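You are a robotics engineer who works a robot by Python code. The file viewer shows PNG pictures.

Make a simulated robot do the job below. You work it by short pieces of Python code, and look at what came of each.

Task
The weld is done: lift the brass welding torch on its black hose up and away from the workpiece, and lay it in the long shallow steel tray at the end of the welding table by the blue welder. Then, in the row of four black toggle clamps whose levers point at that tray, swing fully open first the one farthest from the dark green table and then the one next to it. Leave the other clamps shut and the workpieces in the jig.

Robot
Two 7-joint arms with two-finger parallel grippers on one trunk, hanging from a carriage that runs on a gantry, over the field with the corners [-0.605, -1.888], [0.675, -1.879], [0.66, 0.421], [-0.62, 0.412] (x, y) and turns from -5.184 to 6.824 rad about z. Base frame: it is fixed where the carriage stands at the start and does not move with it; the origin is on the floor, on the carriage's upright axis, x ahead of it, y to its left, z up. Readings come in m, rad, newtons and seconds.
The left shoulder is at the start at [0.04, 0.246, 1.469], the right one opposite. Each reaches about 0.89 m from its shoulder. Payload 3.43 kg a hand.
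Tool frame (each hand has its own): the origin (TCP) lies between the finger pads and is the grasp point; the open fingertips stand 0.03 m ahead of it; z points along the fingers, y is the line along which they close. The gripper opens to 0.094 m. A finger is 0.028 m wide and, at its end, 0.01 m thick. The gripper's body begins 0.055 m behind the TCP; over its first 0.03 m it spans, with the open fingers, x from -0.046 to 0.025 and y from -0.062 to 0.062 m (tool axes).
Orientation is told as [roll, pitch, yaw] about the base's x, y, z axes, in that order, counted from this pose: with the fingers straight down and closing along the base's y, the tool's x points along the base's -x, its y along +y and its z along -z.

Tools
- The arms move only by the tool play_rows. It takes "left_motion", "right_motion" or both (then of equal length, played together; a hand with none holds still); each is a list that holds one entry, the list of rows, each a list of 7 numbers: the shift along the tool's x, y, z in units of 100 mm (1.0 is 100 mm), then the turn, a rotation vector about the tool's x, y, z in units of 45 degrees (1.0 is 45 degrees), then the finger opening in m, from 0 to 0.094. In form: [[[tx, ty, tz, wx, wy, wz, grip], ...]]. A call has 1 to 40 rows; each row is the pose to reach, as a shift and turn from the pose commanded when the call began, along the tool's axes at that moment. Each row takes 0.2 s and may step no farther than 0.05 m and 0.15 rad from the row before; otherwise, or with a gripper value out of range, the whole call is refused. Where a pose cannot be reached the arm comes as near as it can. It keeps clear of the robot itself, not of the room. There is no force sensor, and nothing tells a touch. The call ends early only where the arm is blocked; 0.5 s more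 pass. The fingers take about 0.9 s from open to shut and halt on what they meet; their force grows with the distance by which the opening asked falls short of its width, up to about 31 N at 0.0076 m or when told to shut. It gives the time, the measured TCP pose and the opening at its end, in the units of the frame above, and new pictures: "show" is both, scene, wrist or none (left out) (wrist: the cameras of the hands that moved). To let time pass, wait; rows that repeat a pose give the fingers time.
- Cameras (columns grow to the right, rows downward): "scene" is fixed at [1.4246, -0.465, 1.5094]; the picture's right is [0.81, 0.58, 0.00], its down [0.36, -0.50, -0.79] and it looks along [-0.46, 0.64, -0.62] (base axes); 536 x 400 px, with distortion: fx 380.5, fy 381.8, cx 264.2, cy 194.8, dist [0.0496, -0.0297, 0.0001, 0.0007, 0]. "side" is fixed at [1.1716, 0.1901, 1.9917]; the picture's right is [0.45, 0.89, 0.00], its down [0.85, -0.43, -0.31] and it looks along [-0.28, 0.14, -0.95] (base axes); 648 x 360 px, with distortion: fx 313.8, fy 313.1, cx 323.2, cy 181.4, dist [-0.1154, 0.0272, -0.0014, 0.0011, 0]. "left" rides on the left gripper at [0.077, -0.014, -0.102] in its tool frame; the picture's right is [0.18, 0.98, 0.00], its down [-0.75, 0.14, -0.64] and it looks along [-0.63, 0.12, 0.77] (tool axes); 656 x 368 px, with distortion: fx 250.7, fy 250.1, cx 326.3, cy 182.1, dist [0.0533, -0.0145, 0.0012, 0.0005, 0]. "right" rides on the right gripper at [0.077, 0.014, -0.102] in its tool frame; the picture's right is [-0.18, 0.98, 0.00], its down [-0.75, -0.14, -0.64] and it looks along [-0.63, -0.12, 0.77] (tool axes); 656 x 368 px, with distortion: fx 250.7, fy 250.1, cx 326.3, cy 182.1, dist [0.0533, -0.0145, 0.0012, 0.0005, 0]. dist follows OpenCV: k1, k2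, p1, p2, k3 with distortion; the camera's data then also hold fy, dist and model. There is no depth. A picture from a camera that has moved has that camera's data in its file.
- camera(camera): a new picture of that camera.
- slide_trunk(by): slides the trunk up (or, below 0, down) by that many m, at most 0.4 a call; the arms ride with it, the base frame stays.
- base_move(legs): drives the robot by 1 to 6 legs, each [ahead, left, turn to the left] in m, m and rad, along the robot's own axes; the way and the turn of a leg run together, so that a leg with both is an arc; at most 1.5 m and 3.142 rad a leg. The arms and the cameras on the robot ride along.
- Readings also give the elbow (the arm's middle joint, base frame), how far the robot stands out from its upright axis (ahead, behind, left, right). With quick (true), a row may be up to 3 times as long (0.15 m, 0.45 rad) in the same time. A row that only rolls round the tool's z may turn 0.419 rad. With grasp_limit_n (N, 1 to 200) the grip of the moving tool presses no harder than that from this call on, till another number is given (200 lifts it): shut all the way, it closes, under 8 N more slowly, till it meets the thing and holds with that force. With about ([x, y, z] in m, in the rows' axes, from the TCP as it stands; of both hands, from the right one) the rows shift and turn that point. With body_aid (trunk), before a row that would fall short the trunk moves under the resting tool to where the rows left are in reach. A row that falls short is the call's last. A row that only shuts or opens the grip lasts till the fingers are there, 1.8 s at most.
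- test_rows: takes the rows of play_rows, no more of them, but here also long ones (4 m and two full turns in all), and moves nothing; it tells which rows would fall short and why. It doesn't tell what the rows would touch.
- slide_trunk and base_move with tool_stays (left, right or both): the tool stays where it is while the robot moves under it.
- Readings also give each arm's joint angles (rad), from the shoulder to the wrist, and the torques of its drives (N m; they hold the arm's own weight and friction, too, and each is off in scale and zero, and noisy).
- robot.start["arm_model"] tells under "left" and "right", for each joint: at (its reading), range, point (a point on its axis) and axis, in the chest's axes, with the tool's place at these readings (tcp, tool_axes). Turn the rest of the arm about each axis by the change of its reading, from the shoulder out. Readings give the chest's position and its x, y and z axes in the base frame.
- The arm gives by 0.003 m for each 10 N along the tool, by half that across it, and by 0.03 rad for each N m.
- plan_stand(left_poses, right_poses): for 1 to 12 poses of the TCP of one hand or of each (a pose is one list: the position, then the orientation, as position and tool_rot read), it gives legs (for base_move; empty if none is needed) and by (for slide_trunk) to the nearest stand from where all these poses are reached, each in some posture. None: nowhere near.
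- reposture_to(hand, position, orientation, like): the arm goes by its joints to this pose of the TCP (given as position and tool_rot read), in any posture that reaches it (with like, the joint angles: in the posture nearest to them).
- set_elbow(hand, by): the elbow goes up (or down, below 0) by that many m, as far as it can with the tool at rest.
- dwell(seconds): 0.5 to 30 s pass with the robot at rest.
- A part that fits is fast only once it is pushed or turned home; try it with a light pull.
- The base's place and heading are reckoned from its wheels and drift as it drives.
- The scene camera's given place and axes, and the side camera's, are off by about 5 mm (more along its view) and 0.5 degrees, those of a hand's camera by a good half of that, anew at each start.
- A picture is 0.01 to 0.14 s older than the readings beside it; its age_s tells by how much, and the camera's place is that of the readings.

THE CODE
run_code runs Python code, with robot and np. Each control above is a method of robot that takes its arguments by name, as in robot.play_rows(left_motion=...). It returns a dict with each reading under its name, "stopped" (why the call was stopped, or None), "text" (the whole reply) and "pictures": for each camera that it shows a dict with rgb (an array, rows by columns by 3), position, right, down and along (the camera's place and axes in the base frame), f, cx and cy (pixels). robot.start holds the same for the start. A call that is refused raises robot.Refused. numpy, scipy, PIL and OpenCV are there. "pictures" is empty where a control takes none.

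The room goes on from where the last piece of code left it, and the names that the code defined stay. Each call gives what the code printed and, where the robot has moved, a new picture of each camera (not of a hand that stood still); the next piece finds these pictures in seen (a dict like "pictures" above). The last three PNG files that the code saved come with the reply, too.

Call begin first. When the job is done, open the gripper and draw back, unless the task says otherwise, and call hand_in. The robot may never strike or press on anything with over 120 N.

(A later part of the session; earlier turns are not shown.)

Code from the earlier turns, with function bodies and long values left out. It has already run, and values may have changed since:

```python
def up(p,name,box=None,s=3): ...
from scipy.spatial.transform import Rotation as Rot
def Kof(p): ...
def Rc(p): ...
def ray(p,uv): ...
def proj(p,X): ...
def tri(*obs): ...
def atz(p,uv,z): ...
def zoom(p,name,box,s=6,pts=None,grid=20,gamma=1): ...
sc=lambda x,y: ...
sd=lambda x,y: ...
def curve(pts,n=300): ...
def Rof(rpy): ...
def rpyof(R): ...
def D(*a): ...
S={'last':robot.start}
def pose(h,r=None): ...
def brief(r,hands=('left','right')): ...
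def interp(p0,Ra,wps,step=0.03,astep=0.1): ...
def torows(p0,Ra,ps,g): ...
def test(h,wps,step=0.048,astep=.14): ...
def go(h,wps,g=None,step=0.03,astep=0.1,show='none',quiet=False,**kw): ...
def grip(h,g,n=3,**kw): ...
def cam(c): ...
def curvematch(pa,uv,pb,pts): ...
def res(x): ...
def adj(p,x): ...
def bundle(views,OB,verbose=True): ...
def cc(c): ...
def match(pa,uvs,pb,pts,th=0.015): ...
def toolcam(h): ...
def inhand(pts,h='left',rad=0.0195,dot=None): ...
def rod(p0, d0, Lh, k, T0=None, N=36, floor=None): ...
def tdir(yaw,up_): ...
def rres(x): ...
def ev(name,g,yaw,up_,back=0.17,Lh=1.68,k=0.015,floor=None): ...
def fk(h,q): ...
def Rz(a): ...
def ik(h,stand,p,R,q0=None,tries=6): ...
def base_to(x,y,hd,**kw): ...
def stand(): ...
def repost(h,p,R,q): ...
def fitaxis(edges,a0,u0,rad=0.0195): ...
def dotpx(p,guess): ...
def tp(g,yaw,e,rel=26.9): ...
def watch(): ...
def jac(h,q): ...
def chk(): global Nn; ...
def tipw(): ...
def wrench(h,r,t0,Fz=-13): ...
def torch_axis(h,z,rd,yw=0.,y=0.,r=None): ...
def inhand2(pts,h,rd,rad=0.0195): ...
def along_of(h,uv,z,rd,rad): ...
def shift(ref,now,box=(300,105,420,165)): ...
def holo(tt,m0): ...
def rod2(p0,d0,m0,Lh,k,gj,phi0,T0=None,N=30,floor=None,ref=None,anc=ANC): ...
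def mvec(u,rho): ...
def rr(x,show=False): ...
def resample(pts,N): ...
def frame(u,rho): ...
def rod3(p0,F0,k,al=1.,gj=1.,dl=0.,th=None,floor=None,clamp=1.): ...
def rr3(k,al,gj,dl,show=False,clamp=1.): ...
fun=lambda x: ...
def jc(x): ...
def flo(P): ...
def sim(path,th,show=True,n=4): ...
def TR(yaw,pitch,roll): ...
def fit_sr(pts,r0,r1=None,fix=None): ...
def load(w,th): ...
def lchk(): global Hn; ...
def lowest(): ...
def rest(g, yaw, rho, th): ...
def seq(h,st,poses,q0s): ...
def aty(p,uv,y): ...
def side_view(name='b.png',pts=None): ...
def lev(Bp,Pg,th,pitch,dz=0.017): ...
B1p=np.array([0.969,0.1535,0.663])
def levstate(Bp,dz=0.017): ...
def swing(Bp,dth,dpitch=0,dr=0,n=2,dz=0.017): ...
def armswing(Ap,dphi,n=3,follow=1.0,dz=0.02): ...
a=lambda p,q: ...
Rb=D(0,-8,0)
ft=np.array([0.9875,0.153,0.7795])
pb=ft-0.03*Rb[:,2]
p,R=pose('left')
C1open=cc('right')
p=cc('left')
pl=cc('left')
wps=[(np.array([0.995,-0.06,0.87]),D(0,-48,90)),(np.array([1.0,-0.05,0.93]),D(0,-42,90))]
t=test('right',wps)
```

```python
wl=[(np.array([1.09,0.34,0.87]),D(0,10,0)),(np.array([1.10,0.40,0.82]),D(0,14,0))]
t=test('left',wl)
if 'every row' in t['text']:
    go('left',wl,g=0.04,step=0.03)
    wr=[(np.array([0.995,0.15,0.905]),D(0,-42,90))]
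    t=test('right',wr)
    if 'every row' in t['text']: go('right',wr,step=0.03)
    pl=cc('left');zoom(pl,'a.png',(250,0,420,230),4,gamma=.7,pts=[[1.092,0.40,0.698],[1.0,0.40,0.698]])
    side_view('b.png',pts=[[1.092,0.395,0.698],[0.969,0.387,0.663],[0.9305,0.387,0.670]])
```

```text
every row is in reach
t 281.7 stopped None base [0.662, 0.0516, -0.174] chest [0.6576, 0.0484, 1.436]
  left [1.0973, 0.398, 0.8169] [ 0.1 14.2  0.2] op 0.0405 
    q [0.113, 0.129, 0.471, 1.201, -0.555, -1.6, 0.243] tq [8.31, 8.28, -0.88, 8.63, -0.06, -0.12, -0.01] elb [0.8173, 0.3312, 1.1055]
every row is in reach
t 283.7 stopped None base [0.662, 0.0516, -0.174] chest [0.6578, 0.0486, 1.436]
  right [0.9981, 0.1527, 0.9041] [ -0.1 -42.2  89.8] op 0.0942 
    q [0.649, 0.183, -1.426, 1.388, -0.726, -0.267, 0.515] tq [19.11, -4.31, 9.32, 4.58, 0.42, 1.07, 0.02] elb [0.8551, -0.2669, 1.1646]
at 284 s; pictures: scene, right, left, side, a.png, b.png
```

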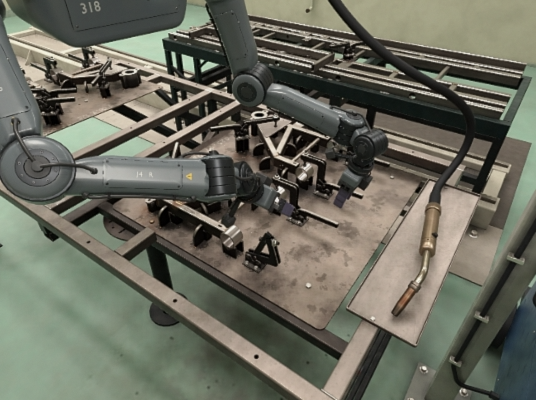

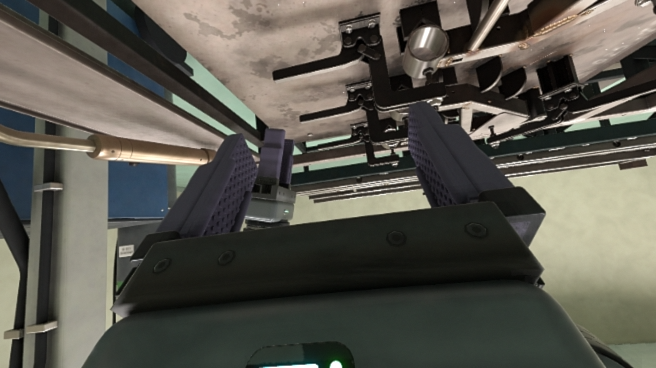

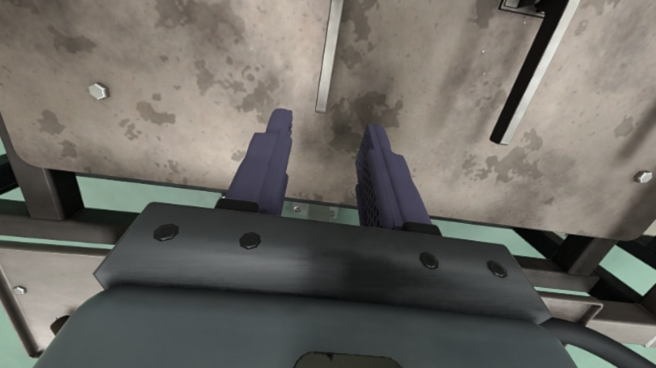

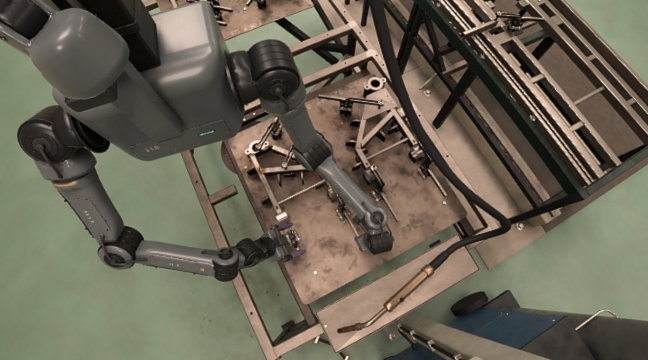

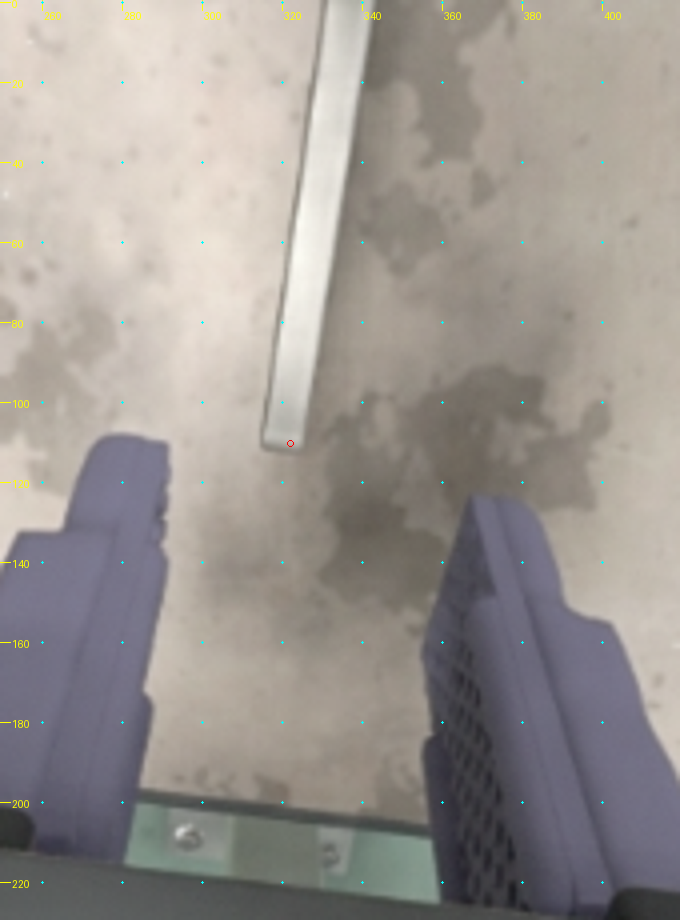

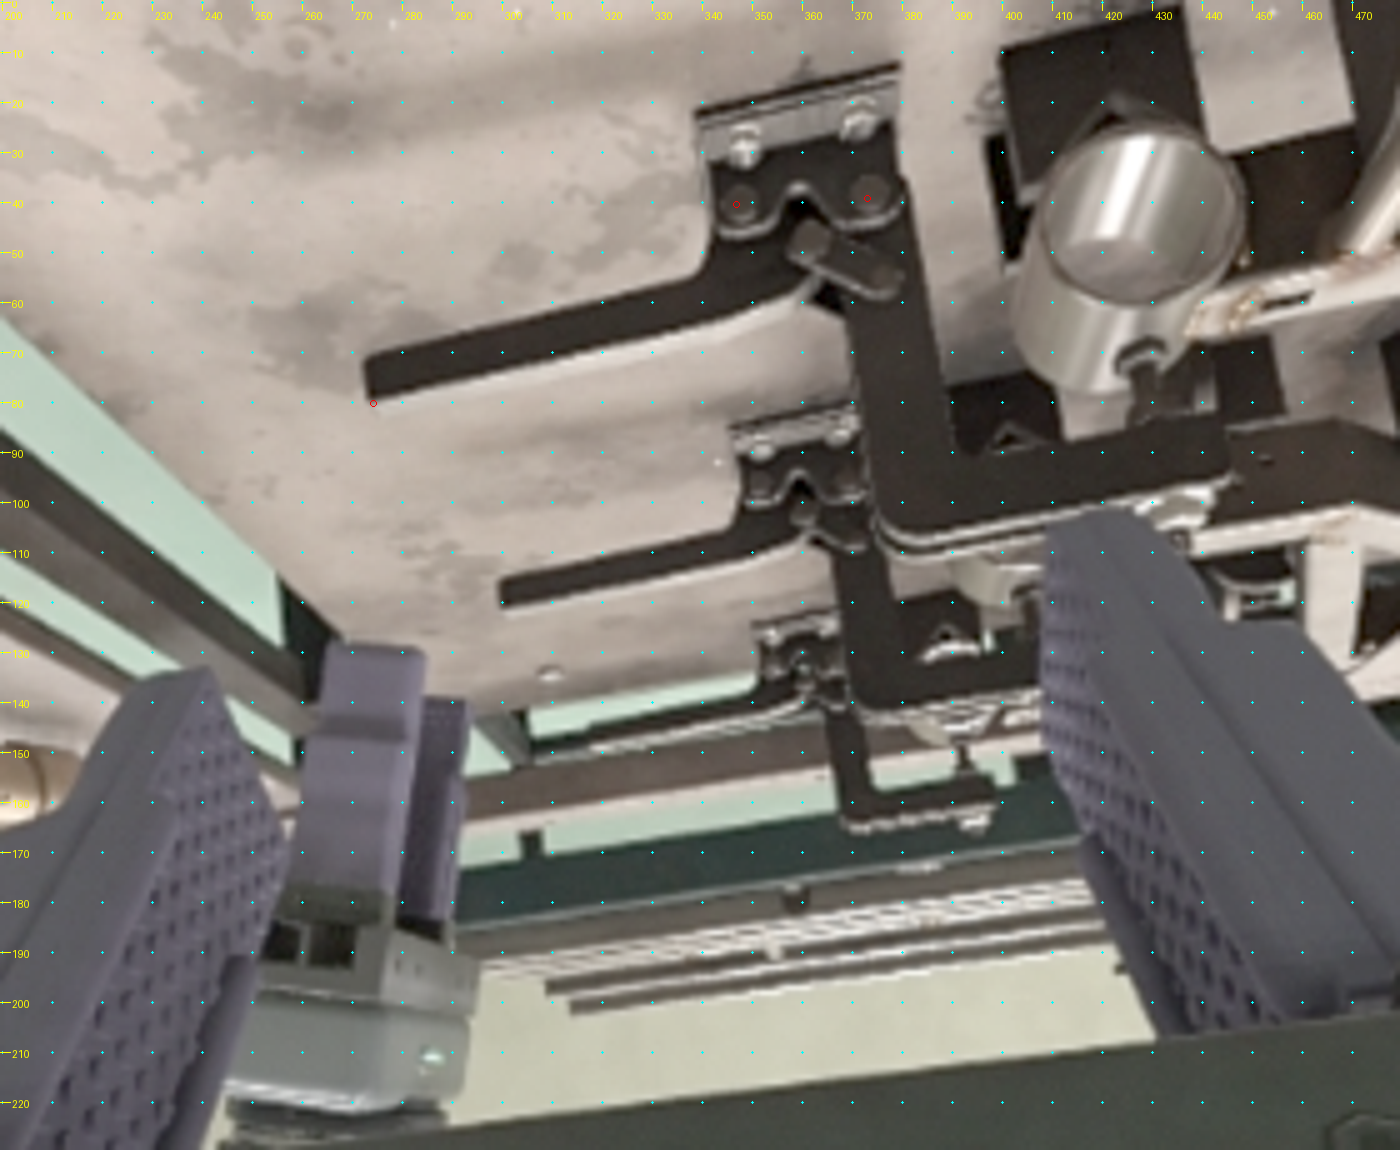

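```python
B2p=np.array([0.969,0.3985,0.663]);Pg2=np.array([1.081,0.3985,0.6895]);A2p=np.array([0.9305,0.3985,0.670])
wl=[(np.array([1.095,0.3985,0.76]),D(0,16,0))]
t=test('left',wl)
if 'every row' in t['text']:
    go('left',wl,step=0.03)
    r=robot.slide_trunk(by=-0.095,tool_stays='both');brief(r)
    p0,R0_=lev(B2p,Pg2,0,27)
    wps=[(p0+np.array([0.006,0,0.025]),D(0,24,0)),(p0,R0_)]
    t=test('left',wps)
    if 'every row' in t['text']:
        go('left',wps,g=0.035,step=0.012,astep=0.05)
        pl=cc('left');zoom(pl,'a.png',(200,30,460,260),4,gamma=.7)
        side_view('b.png')
```

```text
every row is in reach
t 284.5 stopped None base [0.662, 0.0516, -0.174] chest [0.6577, 0.0485, 1.436]
  left [1.0947, 0.3977, 0.7617] [ 0.  15.9  0.1] op 0.0405 
    q [0.178, 0.208, 0.342, 0.916, -0.468, -1.412, 0.234] tq [8.66, 8.8, -0.2, 7.86, -0.11, -0.26, -0.04] elb [0.843, 0.3477, 1.1151]
t 286.6 stopped None base [0.662, 0.0516, -0.174] chest [0.6579, 0.0487, 1.3414]
  left [1.0947, 0.3974, 0.7618] [-0.3 16.2 -0.1] op 0.0405 
    q [0.124, 0.066, 0.56, 1.326, -0.606, -1.765, 0.225] tq [8.77, 8.6, -1.44, 8.11, 0.06, -0.09, -0.01] elb [0.8122, 0.3117, 1.0106]
  right [0.9964, 0.1512, 0.9072] [ -0.1 -42.2  89.8] op 0.0942 
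    q [0.749, 0.232, -1.356, 1.655, -0.899, -0.358, 0.766] tq [18.92, -3.77, 10.15, 4.11, 0.77, 1.04, -0.05] elb [0.8754, -0.2883, 1.1005]
every row is in reach
t 288.5 stopped None base [0.662, 0.0516, -0.174] chest [0.6578, 0.0487, 1.3414]
  left [1.0894, 0.4002, 0.7027] [ 0.1 26.9 -0.1] op 0.0353 
    q [0.251, 0.197, 0.4, 0.901, -0.51, -1.672, 0.236] tq [9.84, 8.74, -0.51, 7.91, -0.1, -0.3, -0.02] elb [0.8646, 0.3454, 1.03]
at 288 s; pictures: scene, left, side, a.png, b.png
```

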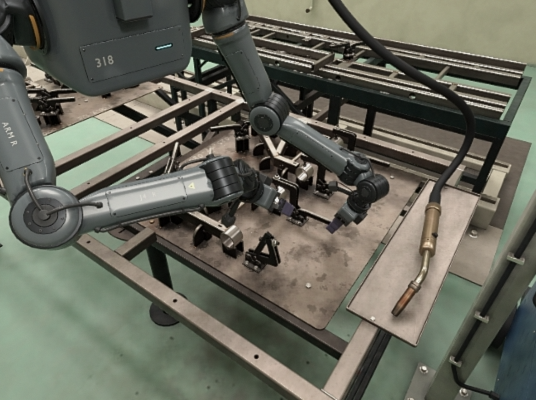

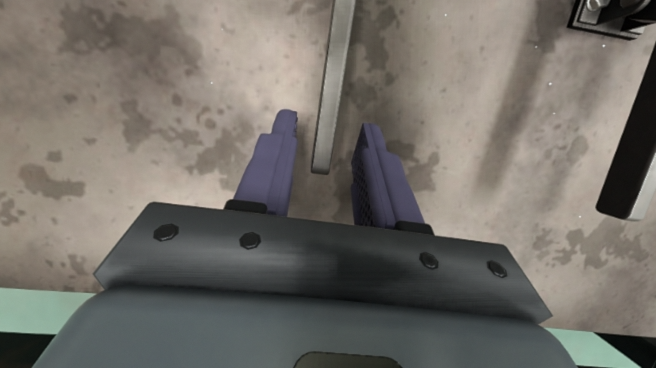

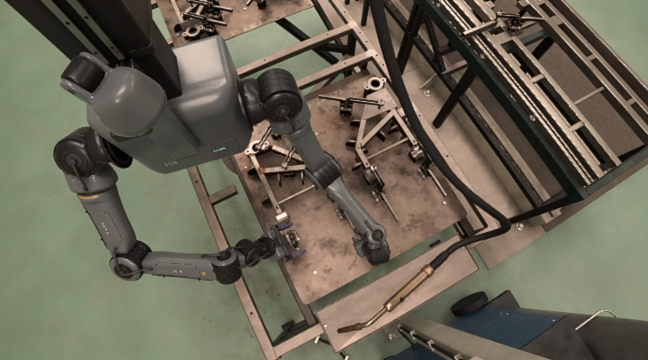

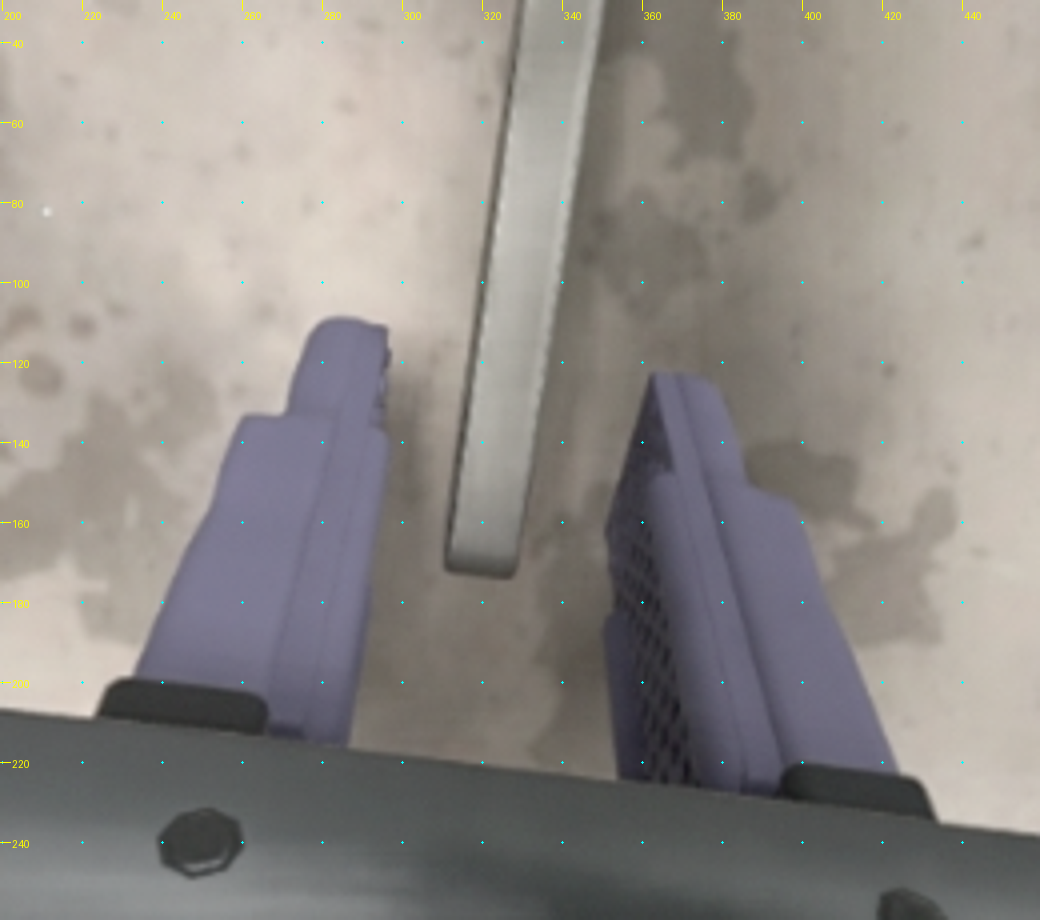

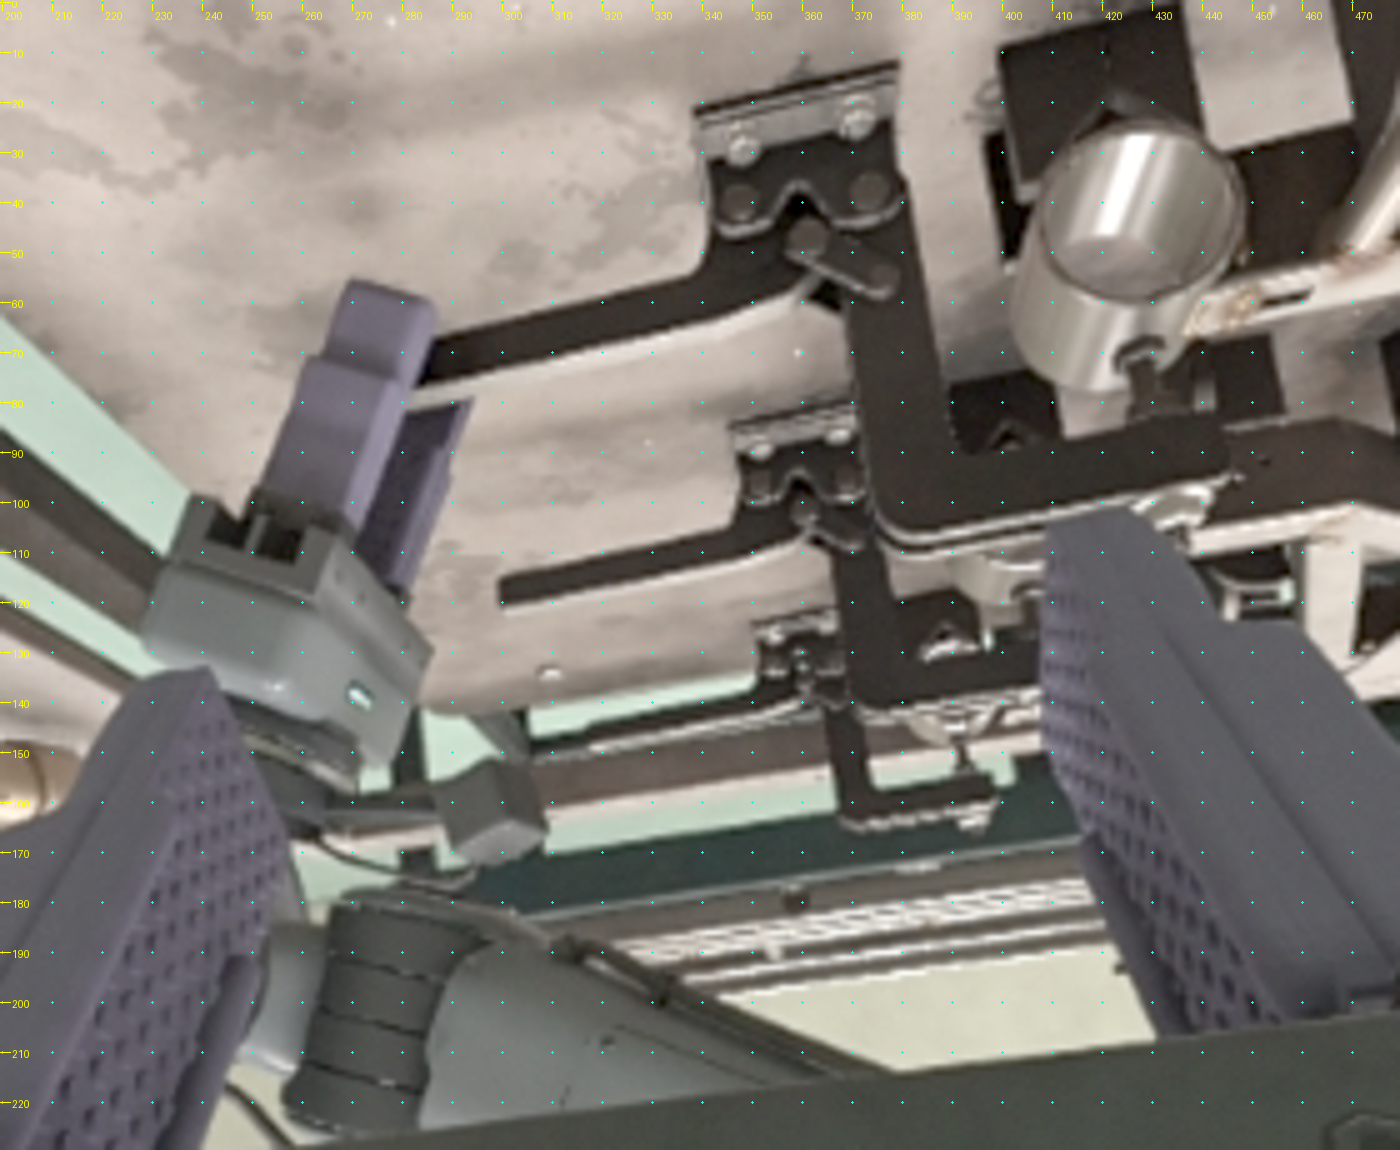

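```python
for v in (B2p,Pg2,A2p): v[1]=0.3973
go('left',[lev(B2p,Pg2,0,27)],step=0.01,quiet=True)
grip('left',0.0,2)
if 0.007<S['last']['left_opening']<0.012:
    Pg2b=Pg2.copy()
    wps=[lev(B2p,Pg2+np.array([0.00007*th,0,0]),th,27-0.35*th) for th in range(2,21,2)]
    t=test('left',wps)
    if 'every row' in t['text']:
        go('left',wps,step=0.01,astep=0.04);levstate(B2p)
side_view('b.png')
p=cc('left');zoom(p,'c.png',(200,0,460,260),4,gamma=.7)
```

```text
t 290.4 stopped None base [0.662, 0.0516, -0.174] chest [0.6579, 0.0488, 1.3414]
  left [1.0877, 0.3983, 0.7048] [ 0.1 26.7  0.2] op 0.0094 
    q [0.243, 0.185, 0.412, 0.927, -0.513, -1.688, 0.241] tq [10.18, 8.32, -0.92, 7.87, -0.2, -0.32, -0.24] elb [0.8574, 0.3406, 1.0303]
every row is in reach
t 292.7 stopped None base [0.6621, 0.0516, -0.174] chest [0.6577, 0.0489, 1.3414]
  left [1.0715, 0.3978, 0.7408] [ 0.  19.4  0.3] op 0.0095 
    q [0.093, 0.073, 0.538, 1.292, -0.586, -1.758, 0.229] tq [9.6, 6.12, -1.88, 8.73, -0.32, -0.95, -0.28] elb [0.8036, 0.3157, 1.006]
grip point [1.0658 0.3978 0.7248] r 0.1149 th 19.2
at 293 s; pictures: scene, left, side, b.png, c.png
```

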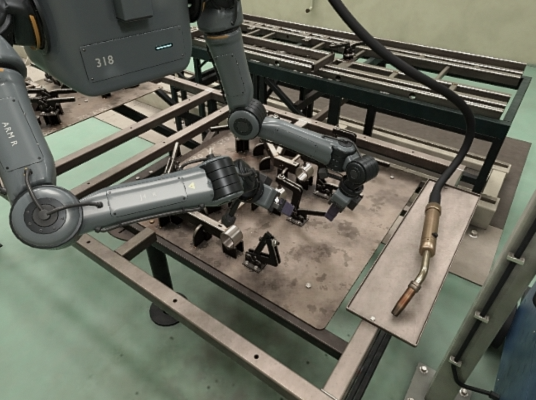

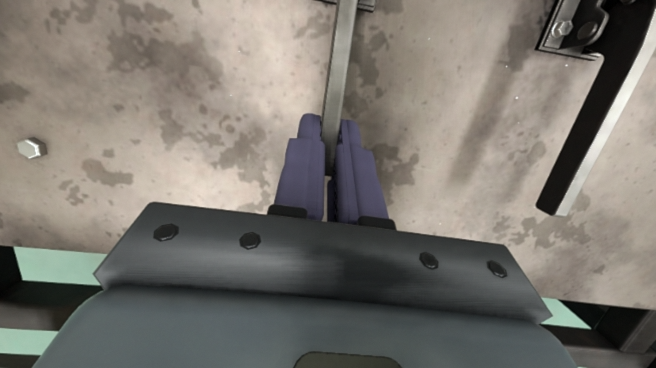

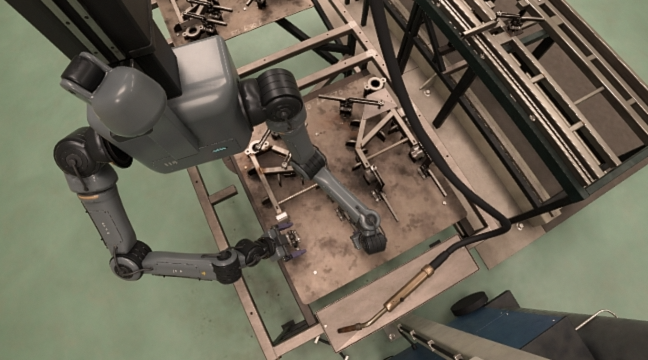

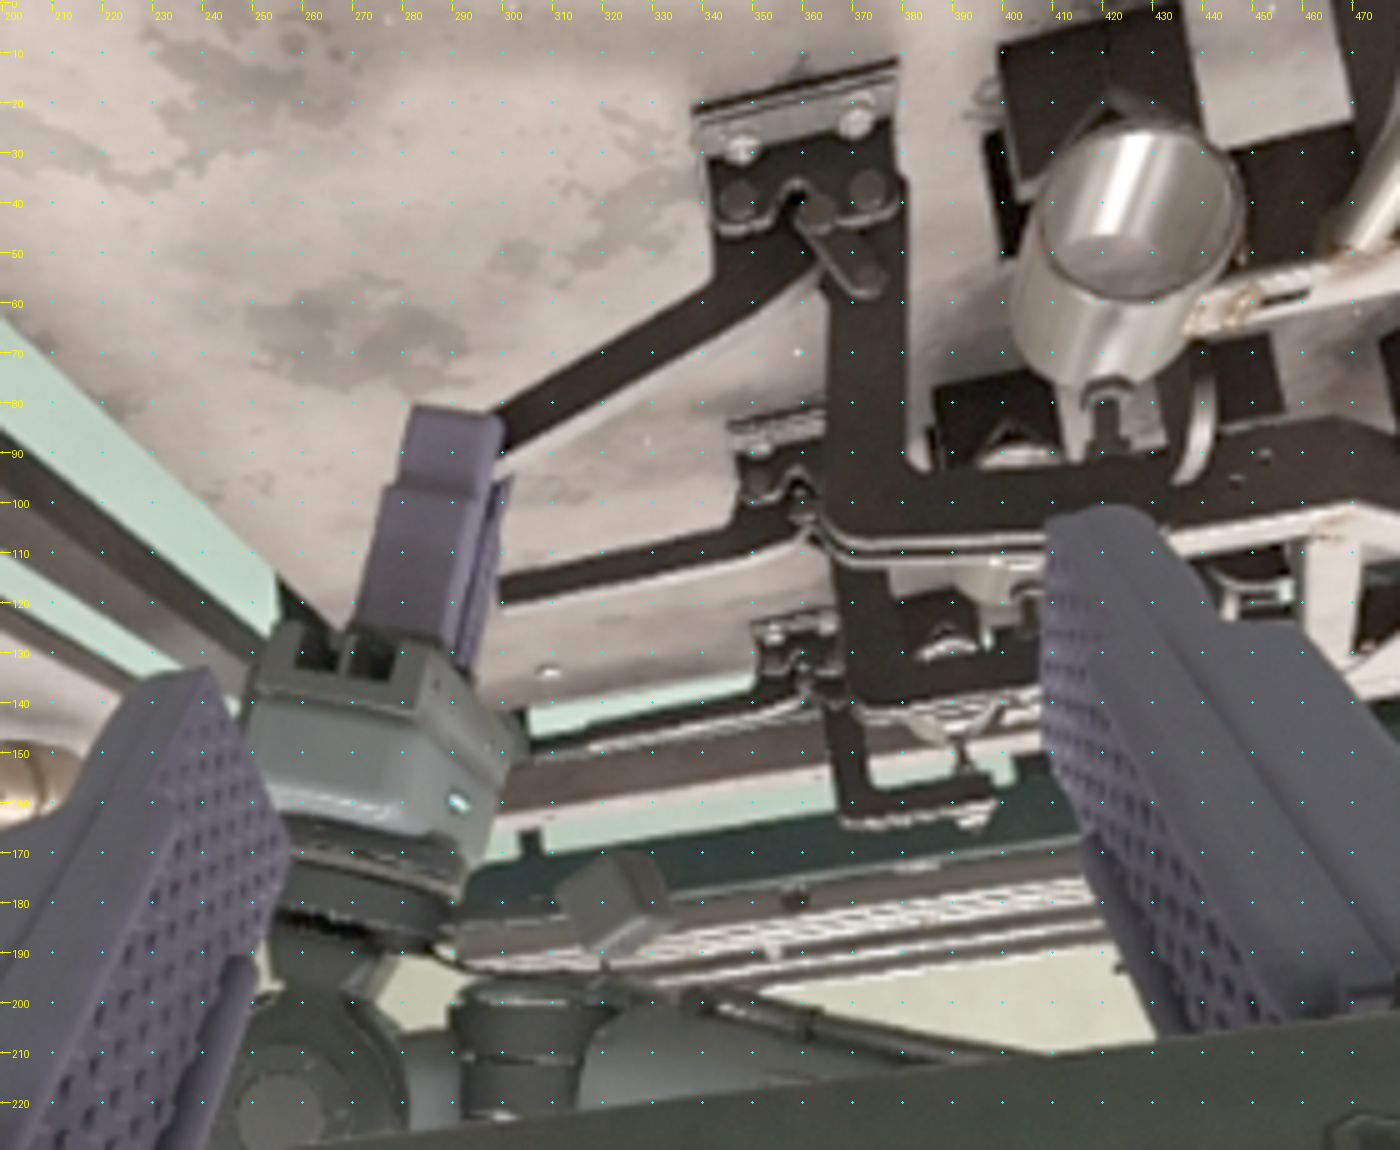

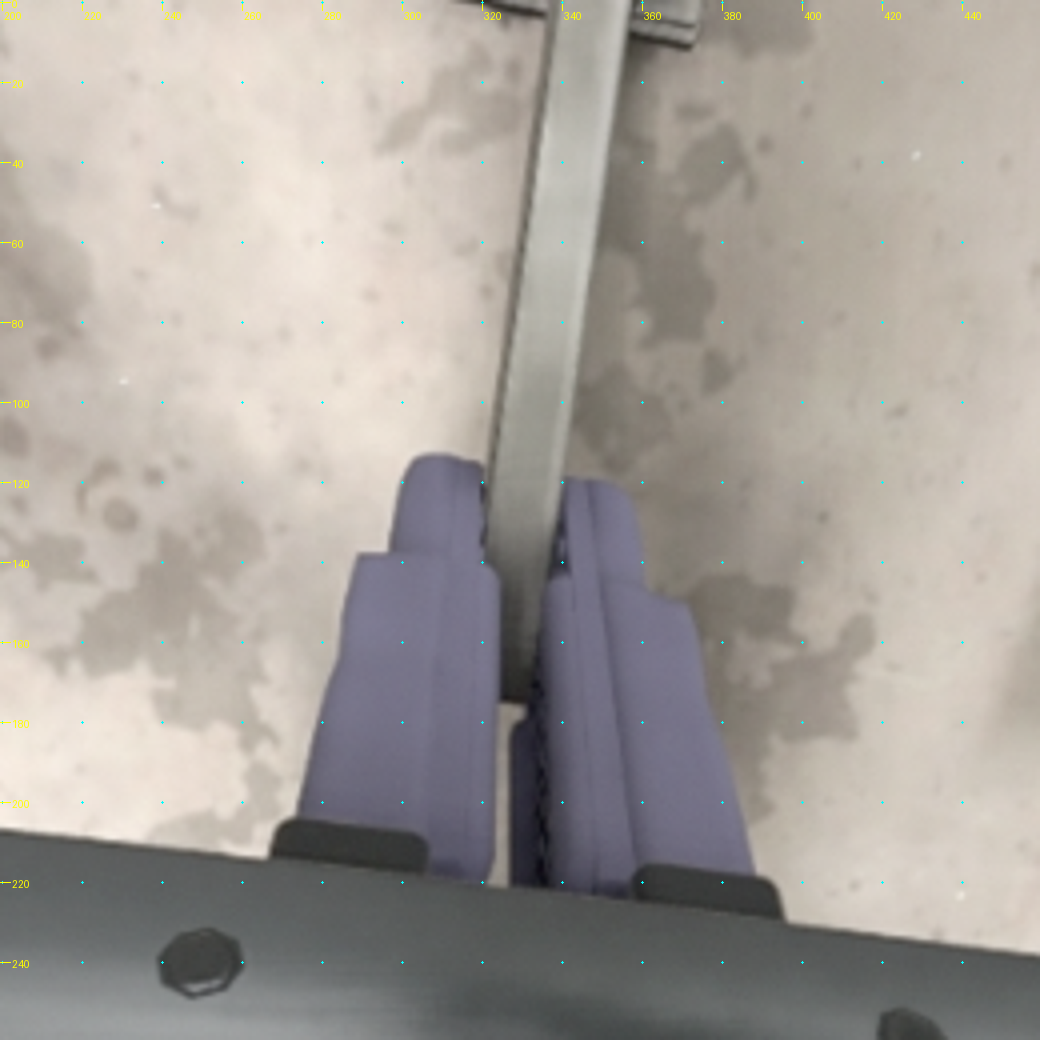

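```python
r=robot.slide_trunk(by=0.085,tool_stays='both');brief(r)
wps=swing(B2p,23,6,0.002,n=11)
t=test('left',wps)
if 'every row' in t['text']:
    go('left',wps,step=0.01,astep=0.04);levstate(B2p)
side_view('b.png')
p=cc('left');zoom(p,'c.png',(200,0,460,260),4,gamma=.7)
```

```text
t 294.7 stopped None base [0.662, 0.0516, -0.174] chest [0.6569, 0.0492, 1.4267]
  left [1.0714, 0.3978, 0.7409] [ 0.  19.7  0.2] op 0.0094 
    q [0.171, 0.209, 0.339, 0.881, -0.501, -1.435, 0.267] tq [10.68, 5.99, -0.92, 8.3, -0.51, -0.47, -0.27] elb [0.8364, 0.3518, 1.1065]
  right [0.9967, 0.1526, 0.904] [ -0.1 -42.2  89.8] op 0.0942 
    q [0.667, 0.194, -1.433, 1.421, -0.733, -0.274, 0.548] tq [18.94, -3.81, 9.87, 4.81, 0.44, 0.94, 0.09] elb [0.8595, -0.2705, 1.165]
every row is in reach
t 297.3 stopped None base [0.6621, 0.0516, -0.174] chest [0.6571, 0.0493, 1.4268]
  left [1.0432, 0.3977, 0.7762] [ 0.1 25.4  0.4] op 0.0094 
    q [0.103, 0.14, 0.457, 1.072, -0.574, -1.665, 0.274] tq [9.8, 5.6, -1.79, 8.79, -0.39, -1.1, -0.22] elb [0.8133, 0.3352, 1.0992]
grip point [1.0359 0.3977 0.7608] r 0.1185 th 42.3
at 297 s; pictures: scene, left, side, b.png, c.png
```

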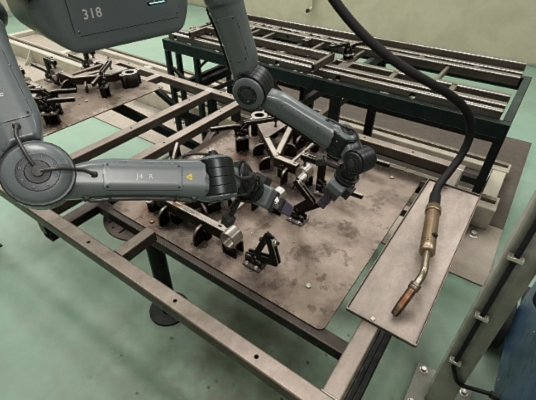

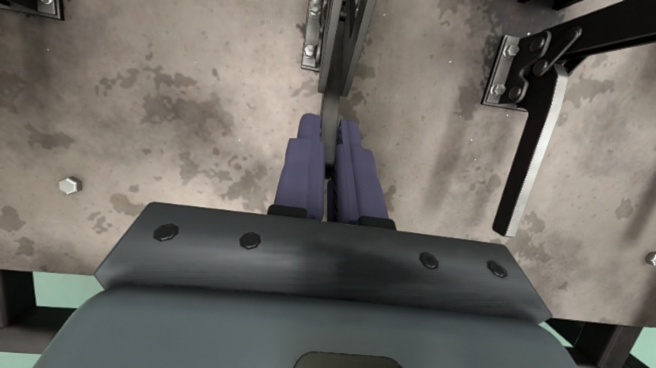

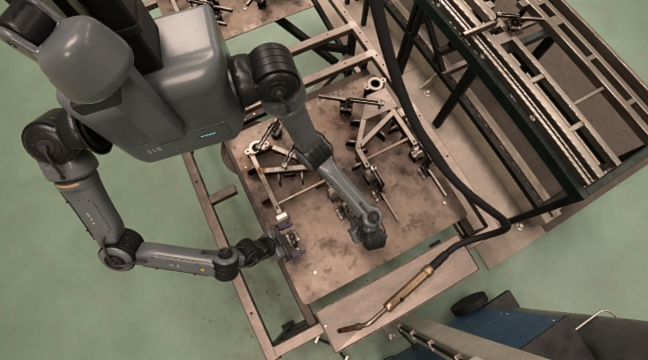

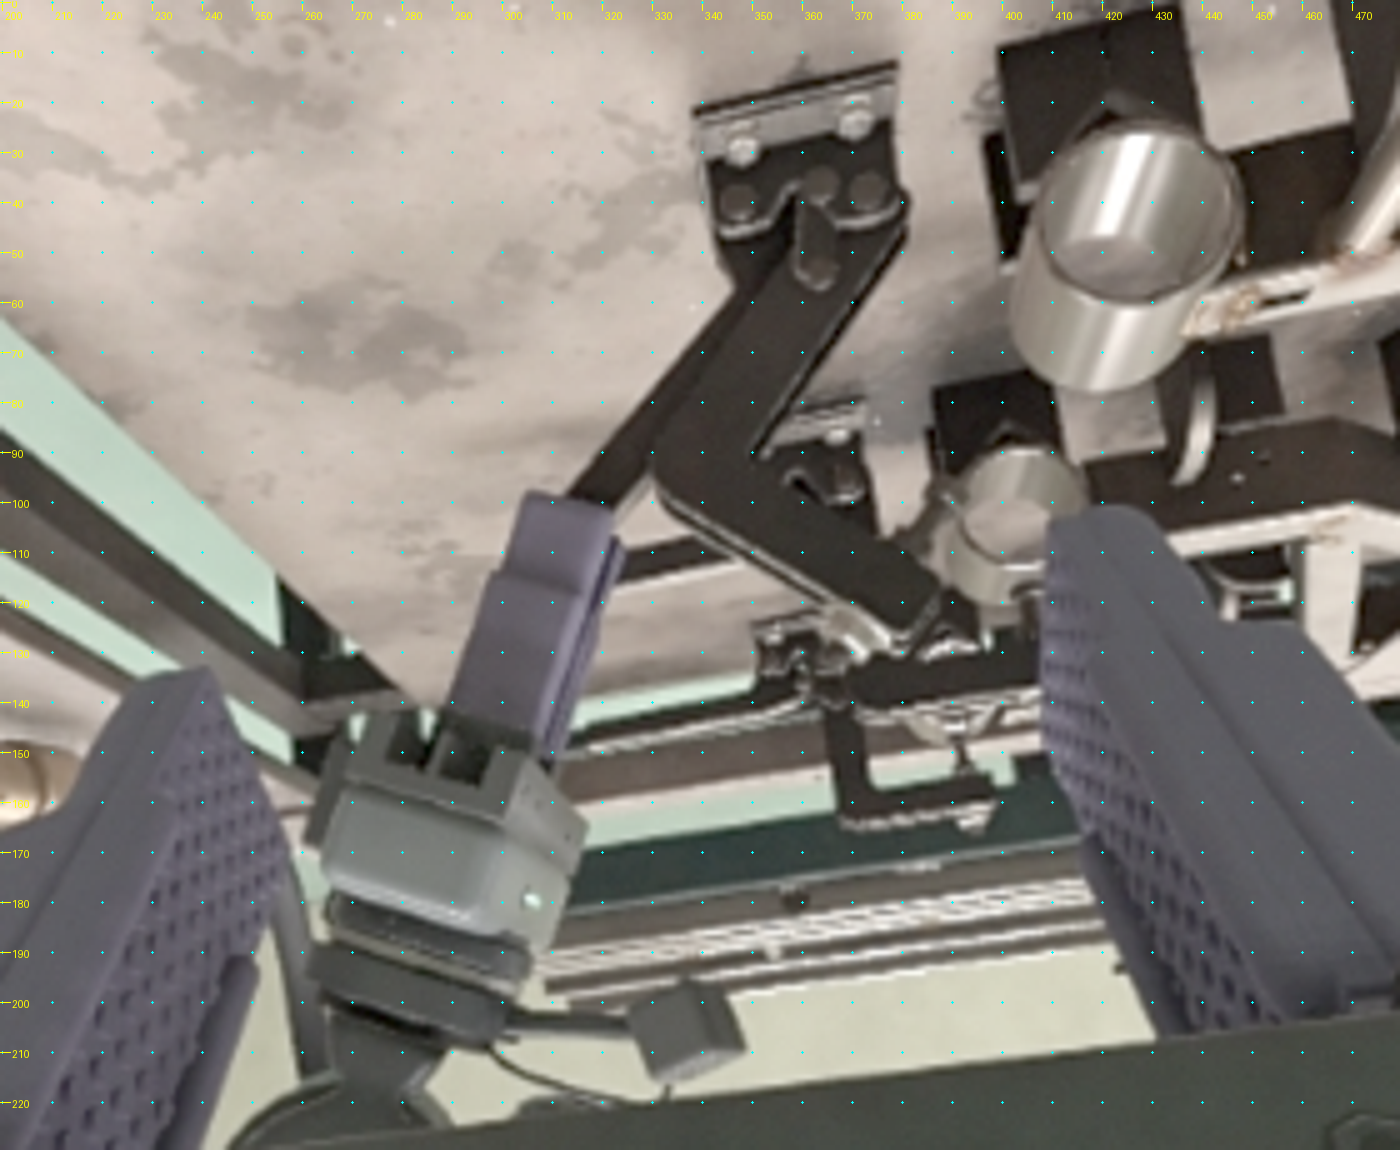

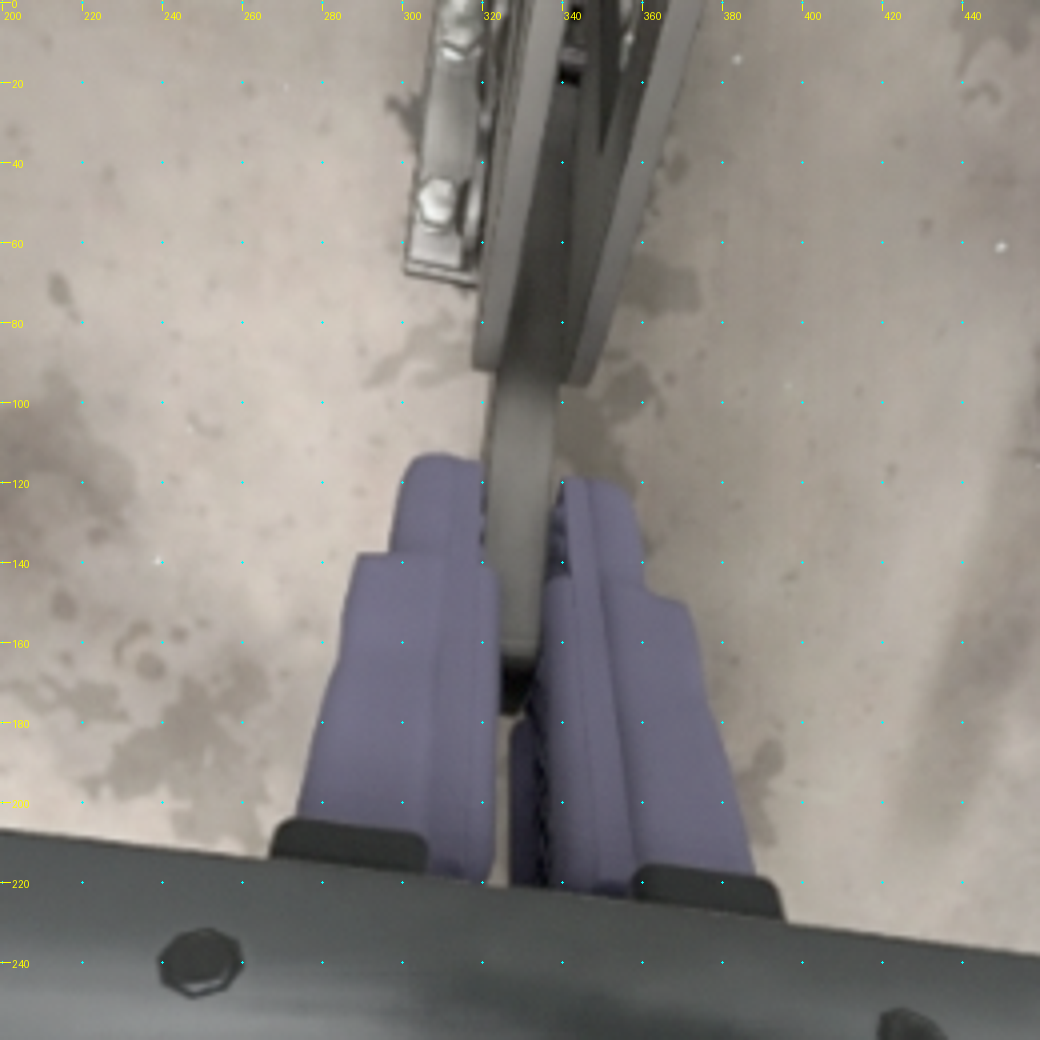

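```python
wps=swing(B2p,8.5,2,0.0005,n=5)
t=test('left',wps)
if 'every row' in t['text']:
    go('left',wps,step=0.01,astep=0.04);levstate(B2p)
    side_view('a.png')
    grip('left',0.03,3)
    p,R=pose('left')
    go('left',[(p+R@np.array([-0.004,0,-0.015]),R),(p+R@np.array([-0.004,0,-0.05]),D(0,22,0))],step=0.015)
    Q7=cc('right');zoom(Q7,'b.png',(290,10,410,150),8,gamma=.5,grid=10)
```

```text
every row is in reach
t 298.6 stopped None base [0.6621, 0.0516, -0.174] chest [0.6574, 0.049, 1.4268]
  left [1.03, 0.3973, 0.7848] [-0.1 27.3  0.3] op 0.0094 
    q [0.077, 0.112, 0.494, 1.133, -0.59, -1.731, 0.267] tq [8.11, 6.8, -1.69, 7.96, -0.34, -1.25, -0.18] elb [0.7994, 0.326, 1.0948]
grip point [1.0222 0.3972 0.7697] r 0.1192 th 50.2
t 300.0 stopped None base [0.662, 0.0516, -0.174] chest [0.6572, 0.0488, 1.4268]
  left [1.0287, 0.3957, 0.7863] [ 0.  28.2 -0.2] op 0.0294 
    q [0.082, 0.113, 0.489, 1.127, -0.59, -1.749, 0.264] tq [7.69, 8.78, -0.66, 7.69, -0.05, -0.32, -0.06] elb [0.8039, 0.3282, 1.0943]
t 302.2 stopped None base [0.662, 0.0516, -0.174] chest [0.6572, 0.0488, 1.4263]
  left [1.0551, 0.397, 0.829] [-0.1 22.  -0.2] op 0.0294 
    q [0.11, 0.052, 0.618, 1.276, -0.81, -1.824, 0.38] tq [8.22, 8.37, -1.44, 7.91, -0.02, -0.27, -0.04] elb [0.8096, 0.3097, 1.0941]
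at 302 s; pictures: scene, left, side, a.png, b.png
```

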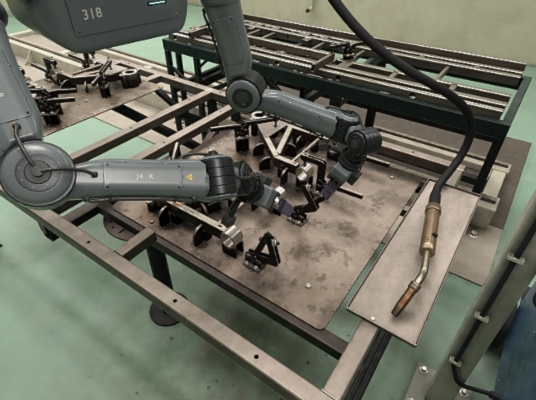

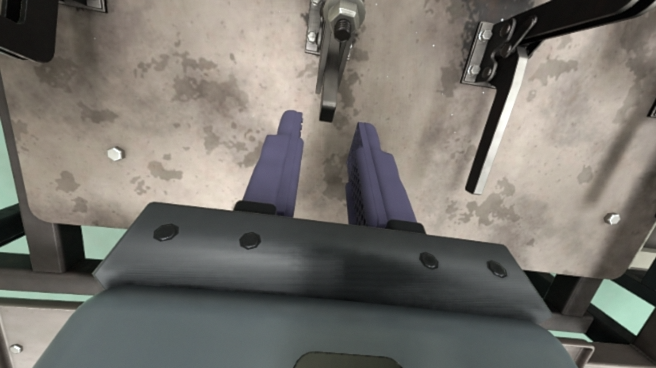

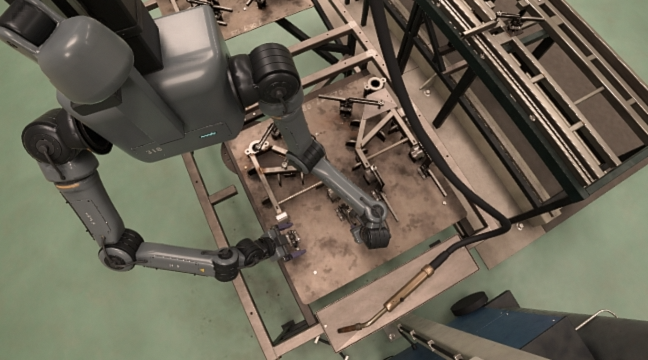

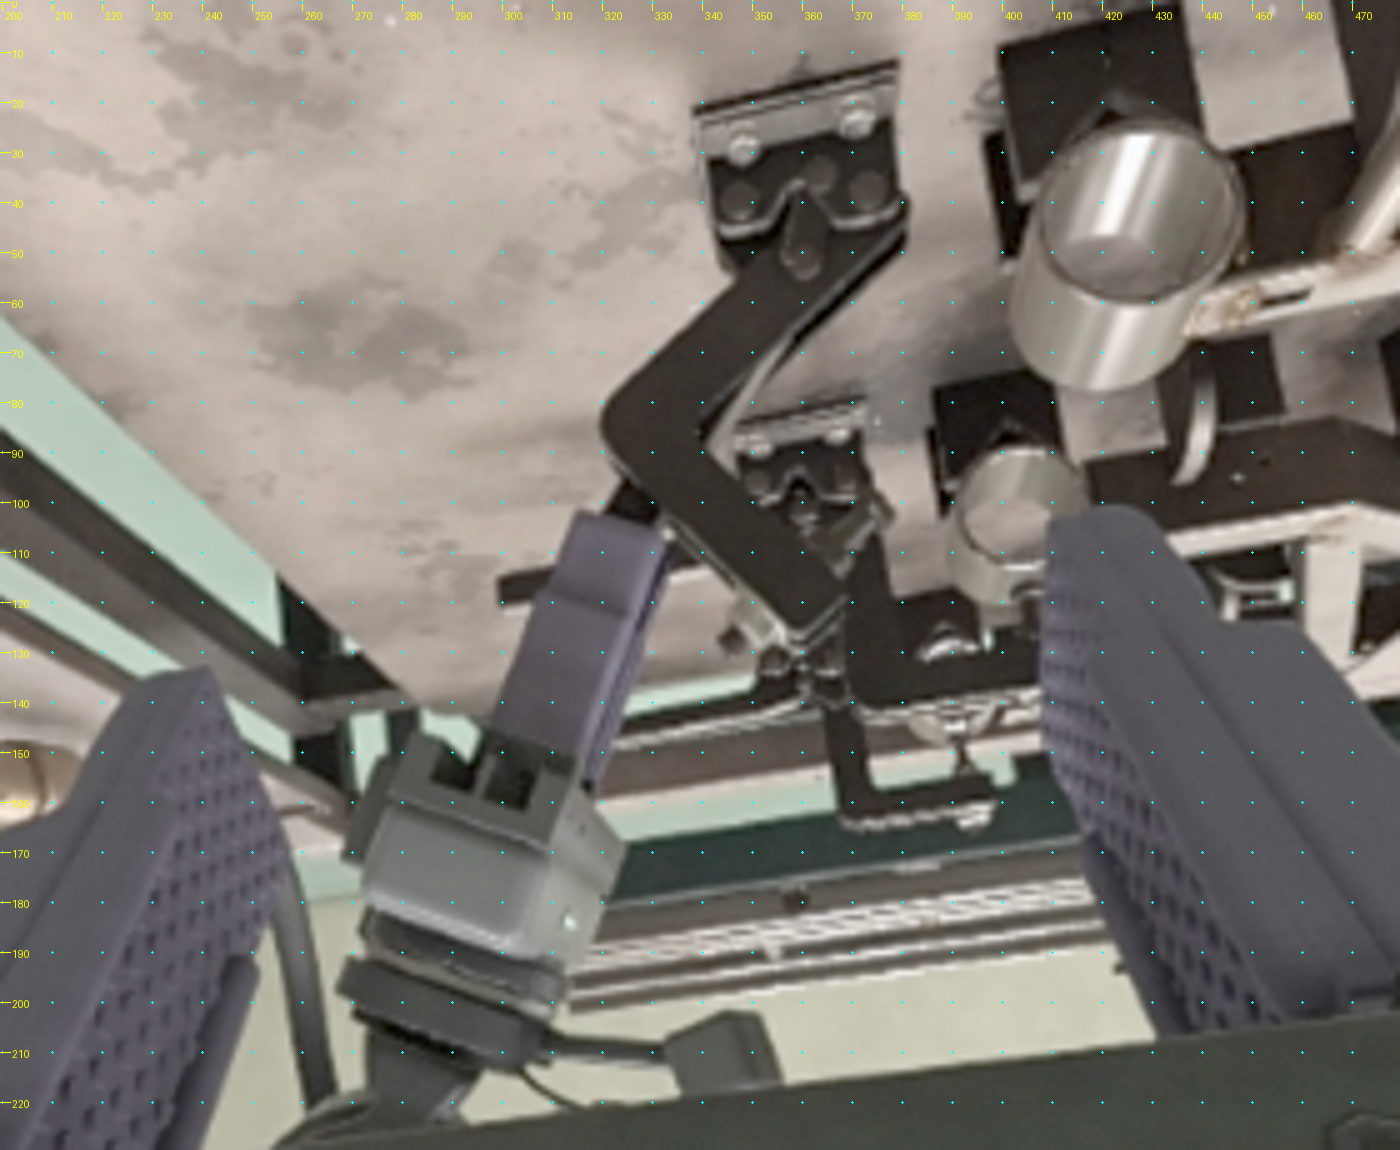

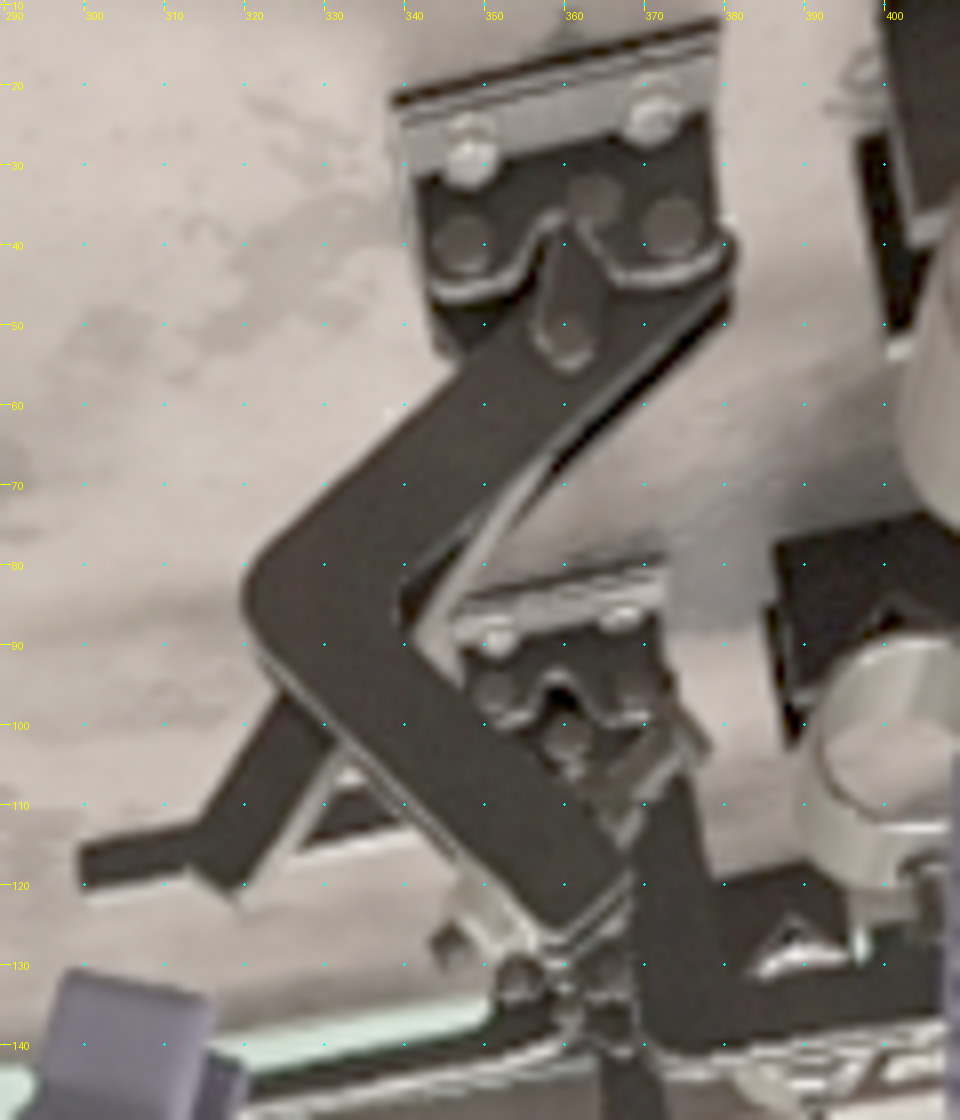

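```python
pts={}
for n,uv,y in [('end outer',(358.5,126.5),0.3883),('end inner',(368.5,117.5),0.3883),('e1',(324,92),0.3883),('e2',(354,122.5),0.3883),('A',(373.5,38),0.385)]:
    pts[n]=aty(Q7,uv,y);print(n,pts[n].round(4))
phi=180-a(pts['e1'],pts['e2']);print(phi)
Pa2=A2p+Rot.from_euler('y',phi-68,degrees=True).apply(np.array([0.988,A2p[1],0.778])-A2p)
Ra2=D(0,0,0);pa2=Pa2-0.02*Ra2[:,2];print(Pa2,pa2)
wps=[(np.array([1.03,0.397,0.865]),D(0,14,0)),(pa2+np.array([0,0,0.055]),Ra2)]
t=test('left',wps+[(pa2,Ra2)])
if 'every row' in t['text']:
    go('left',wps,g=0.045,step=0.02,astep=0.08)
    p=cc('left');zoom(p,'a.png',(250,40,420,230),5,gamma=.7,pts=[Pa2])
    go('left',[(pa2,Ra2)],step=0.015)
    side_view('b.png')
    p=cc('left');zoom(p,'c.png',(250,40,420,230),5,gamma=.7,pts=[Pa2])
```

```text
end outer [0.9693 0.3883 0.8017]
end inner [0.9531 0.3883 0.7907]
e1 [1.0133 0.3883 0.7386]
e2 [0.9749 0.3883 0.7944]
A [0.9291 0.385  0.6715]
55.49718246803373
[0.9633 0.3973 0.7879] [0.9633 0.3973 0.8079]
left hand would fall short: row 1 (row 1: the arm would meet the robot's body; short by 0.044 m and 0.14 rad; another posture of the arm reaches the last pose; with body_aid the robot looks for a place from which the rows are in reach)
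at 302 s; pictures: scene, side
```

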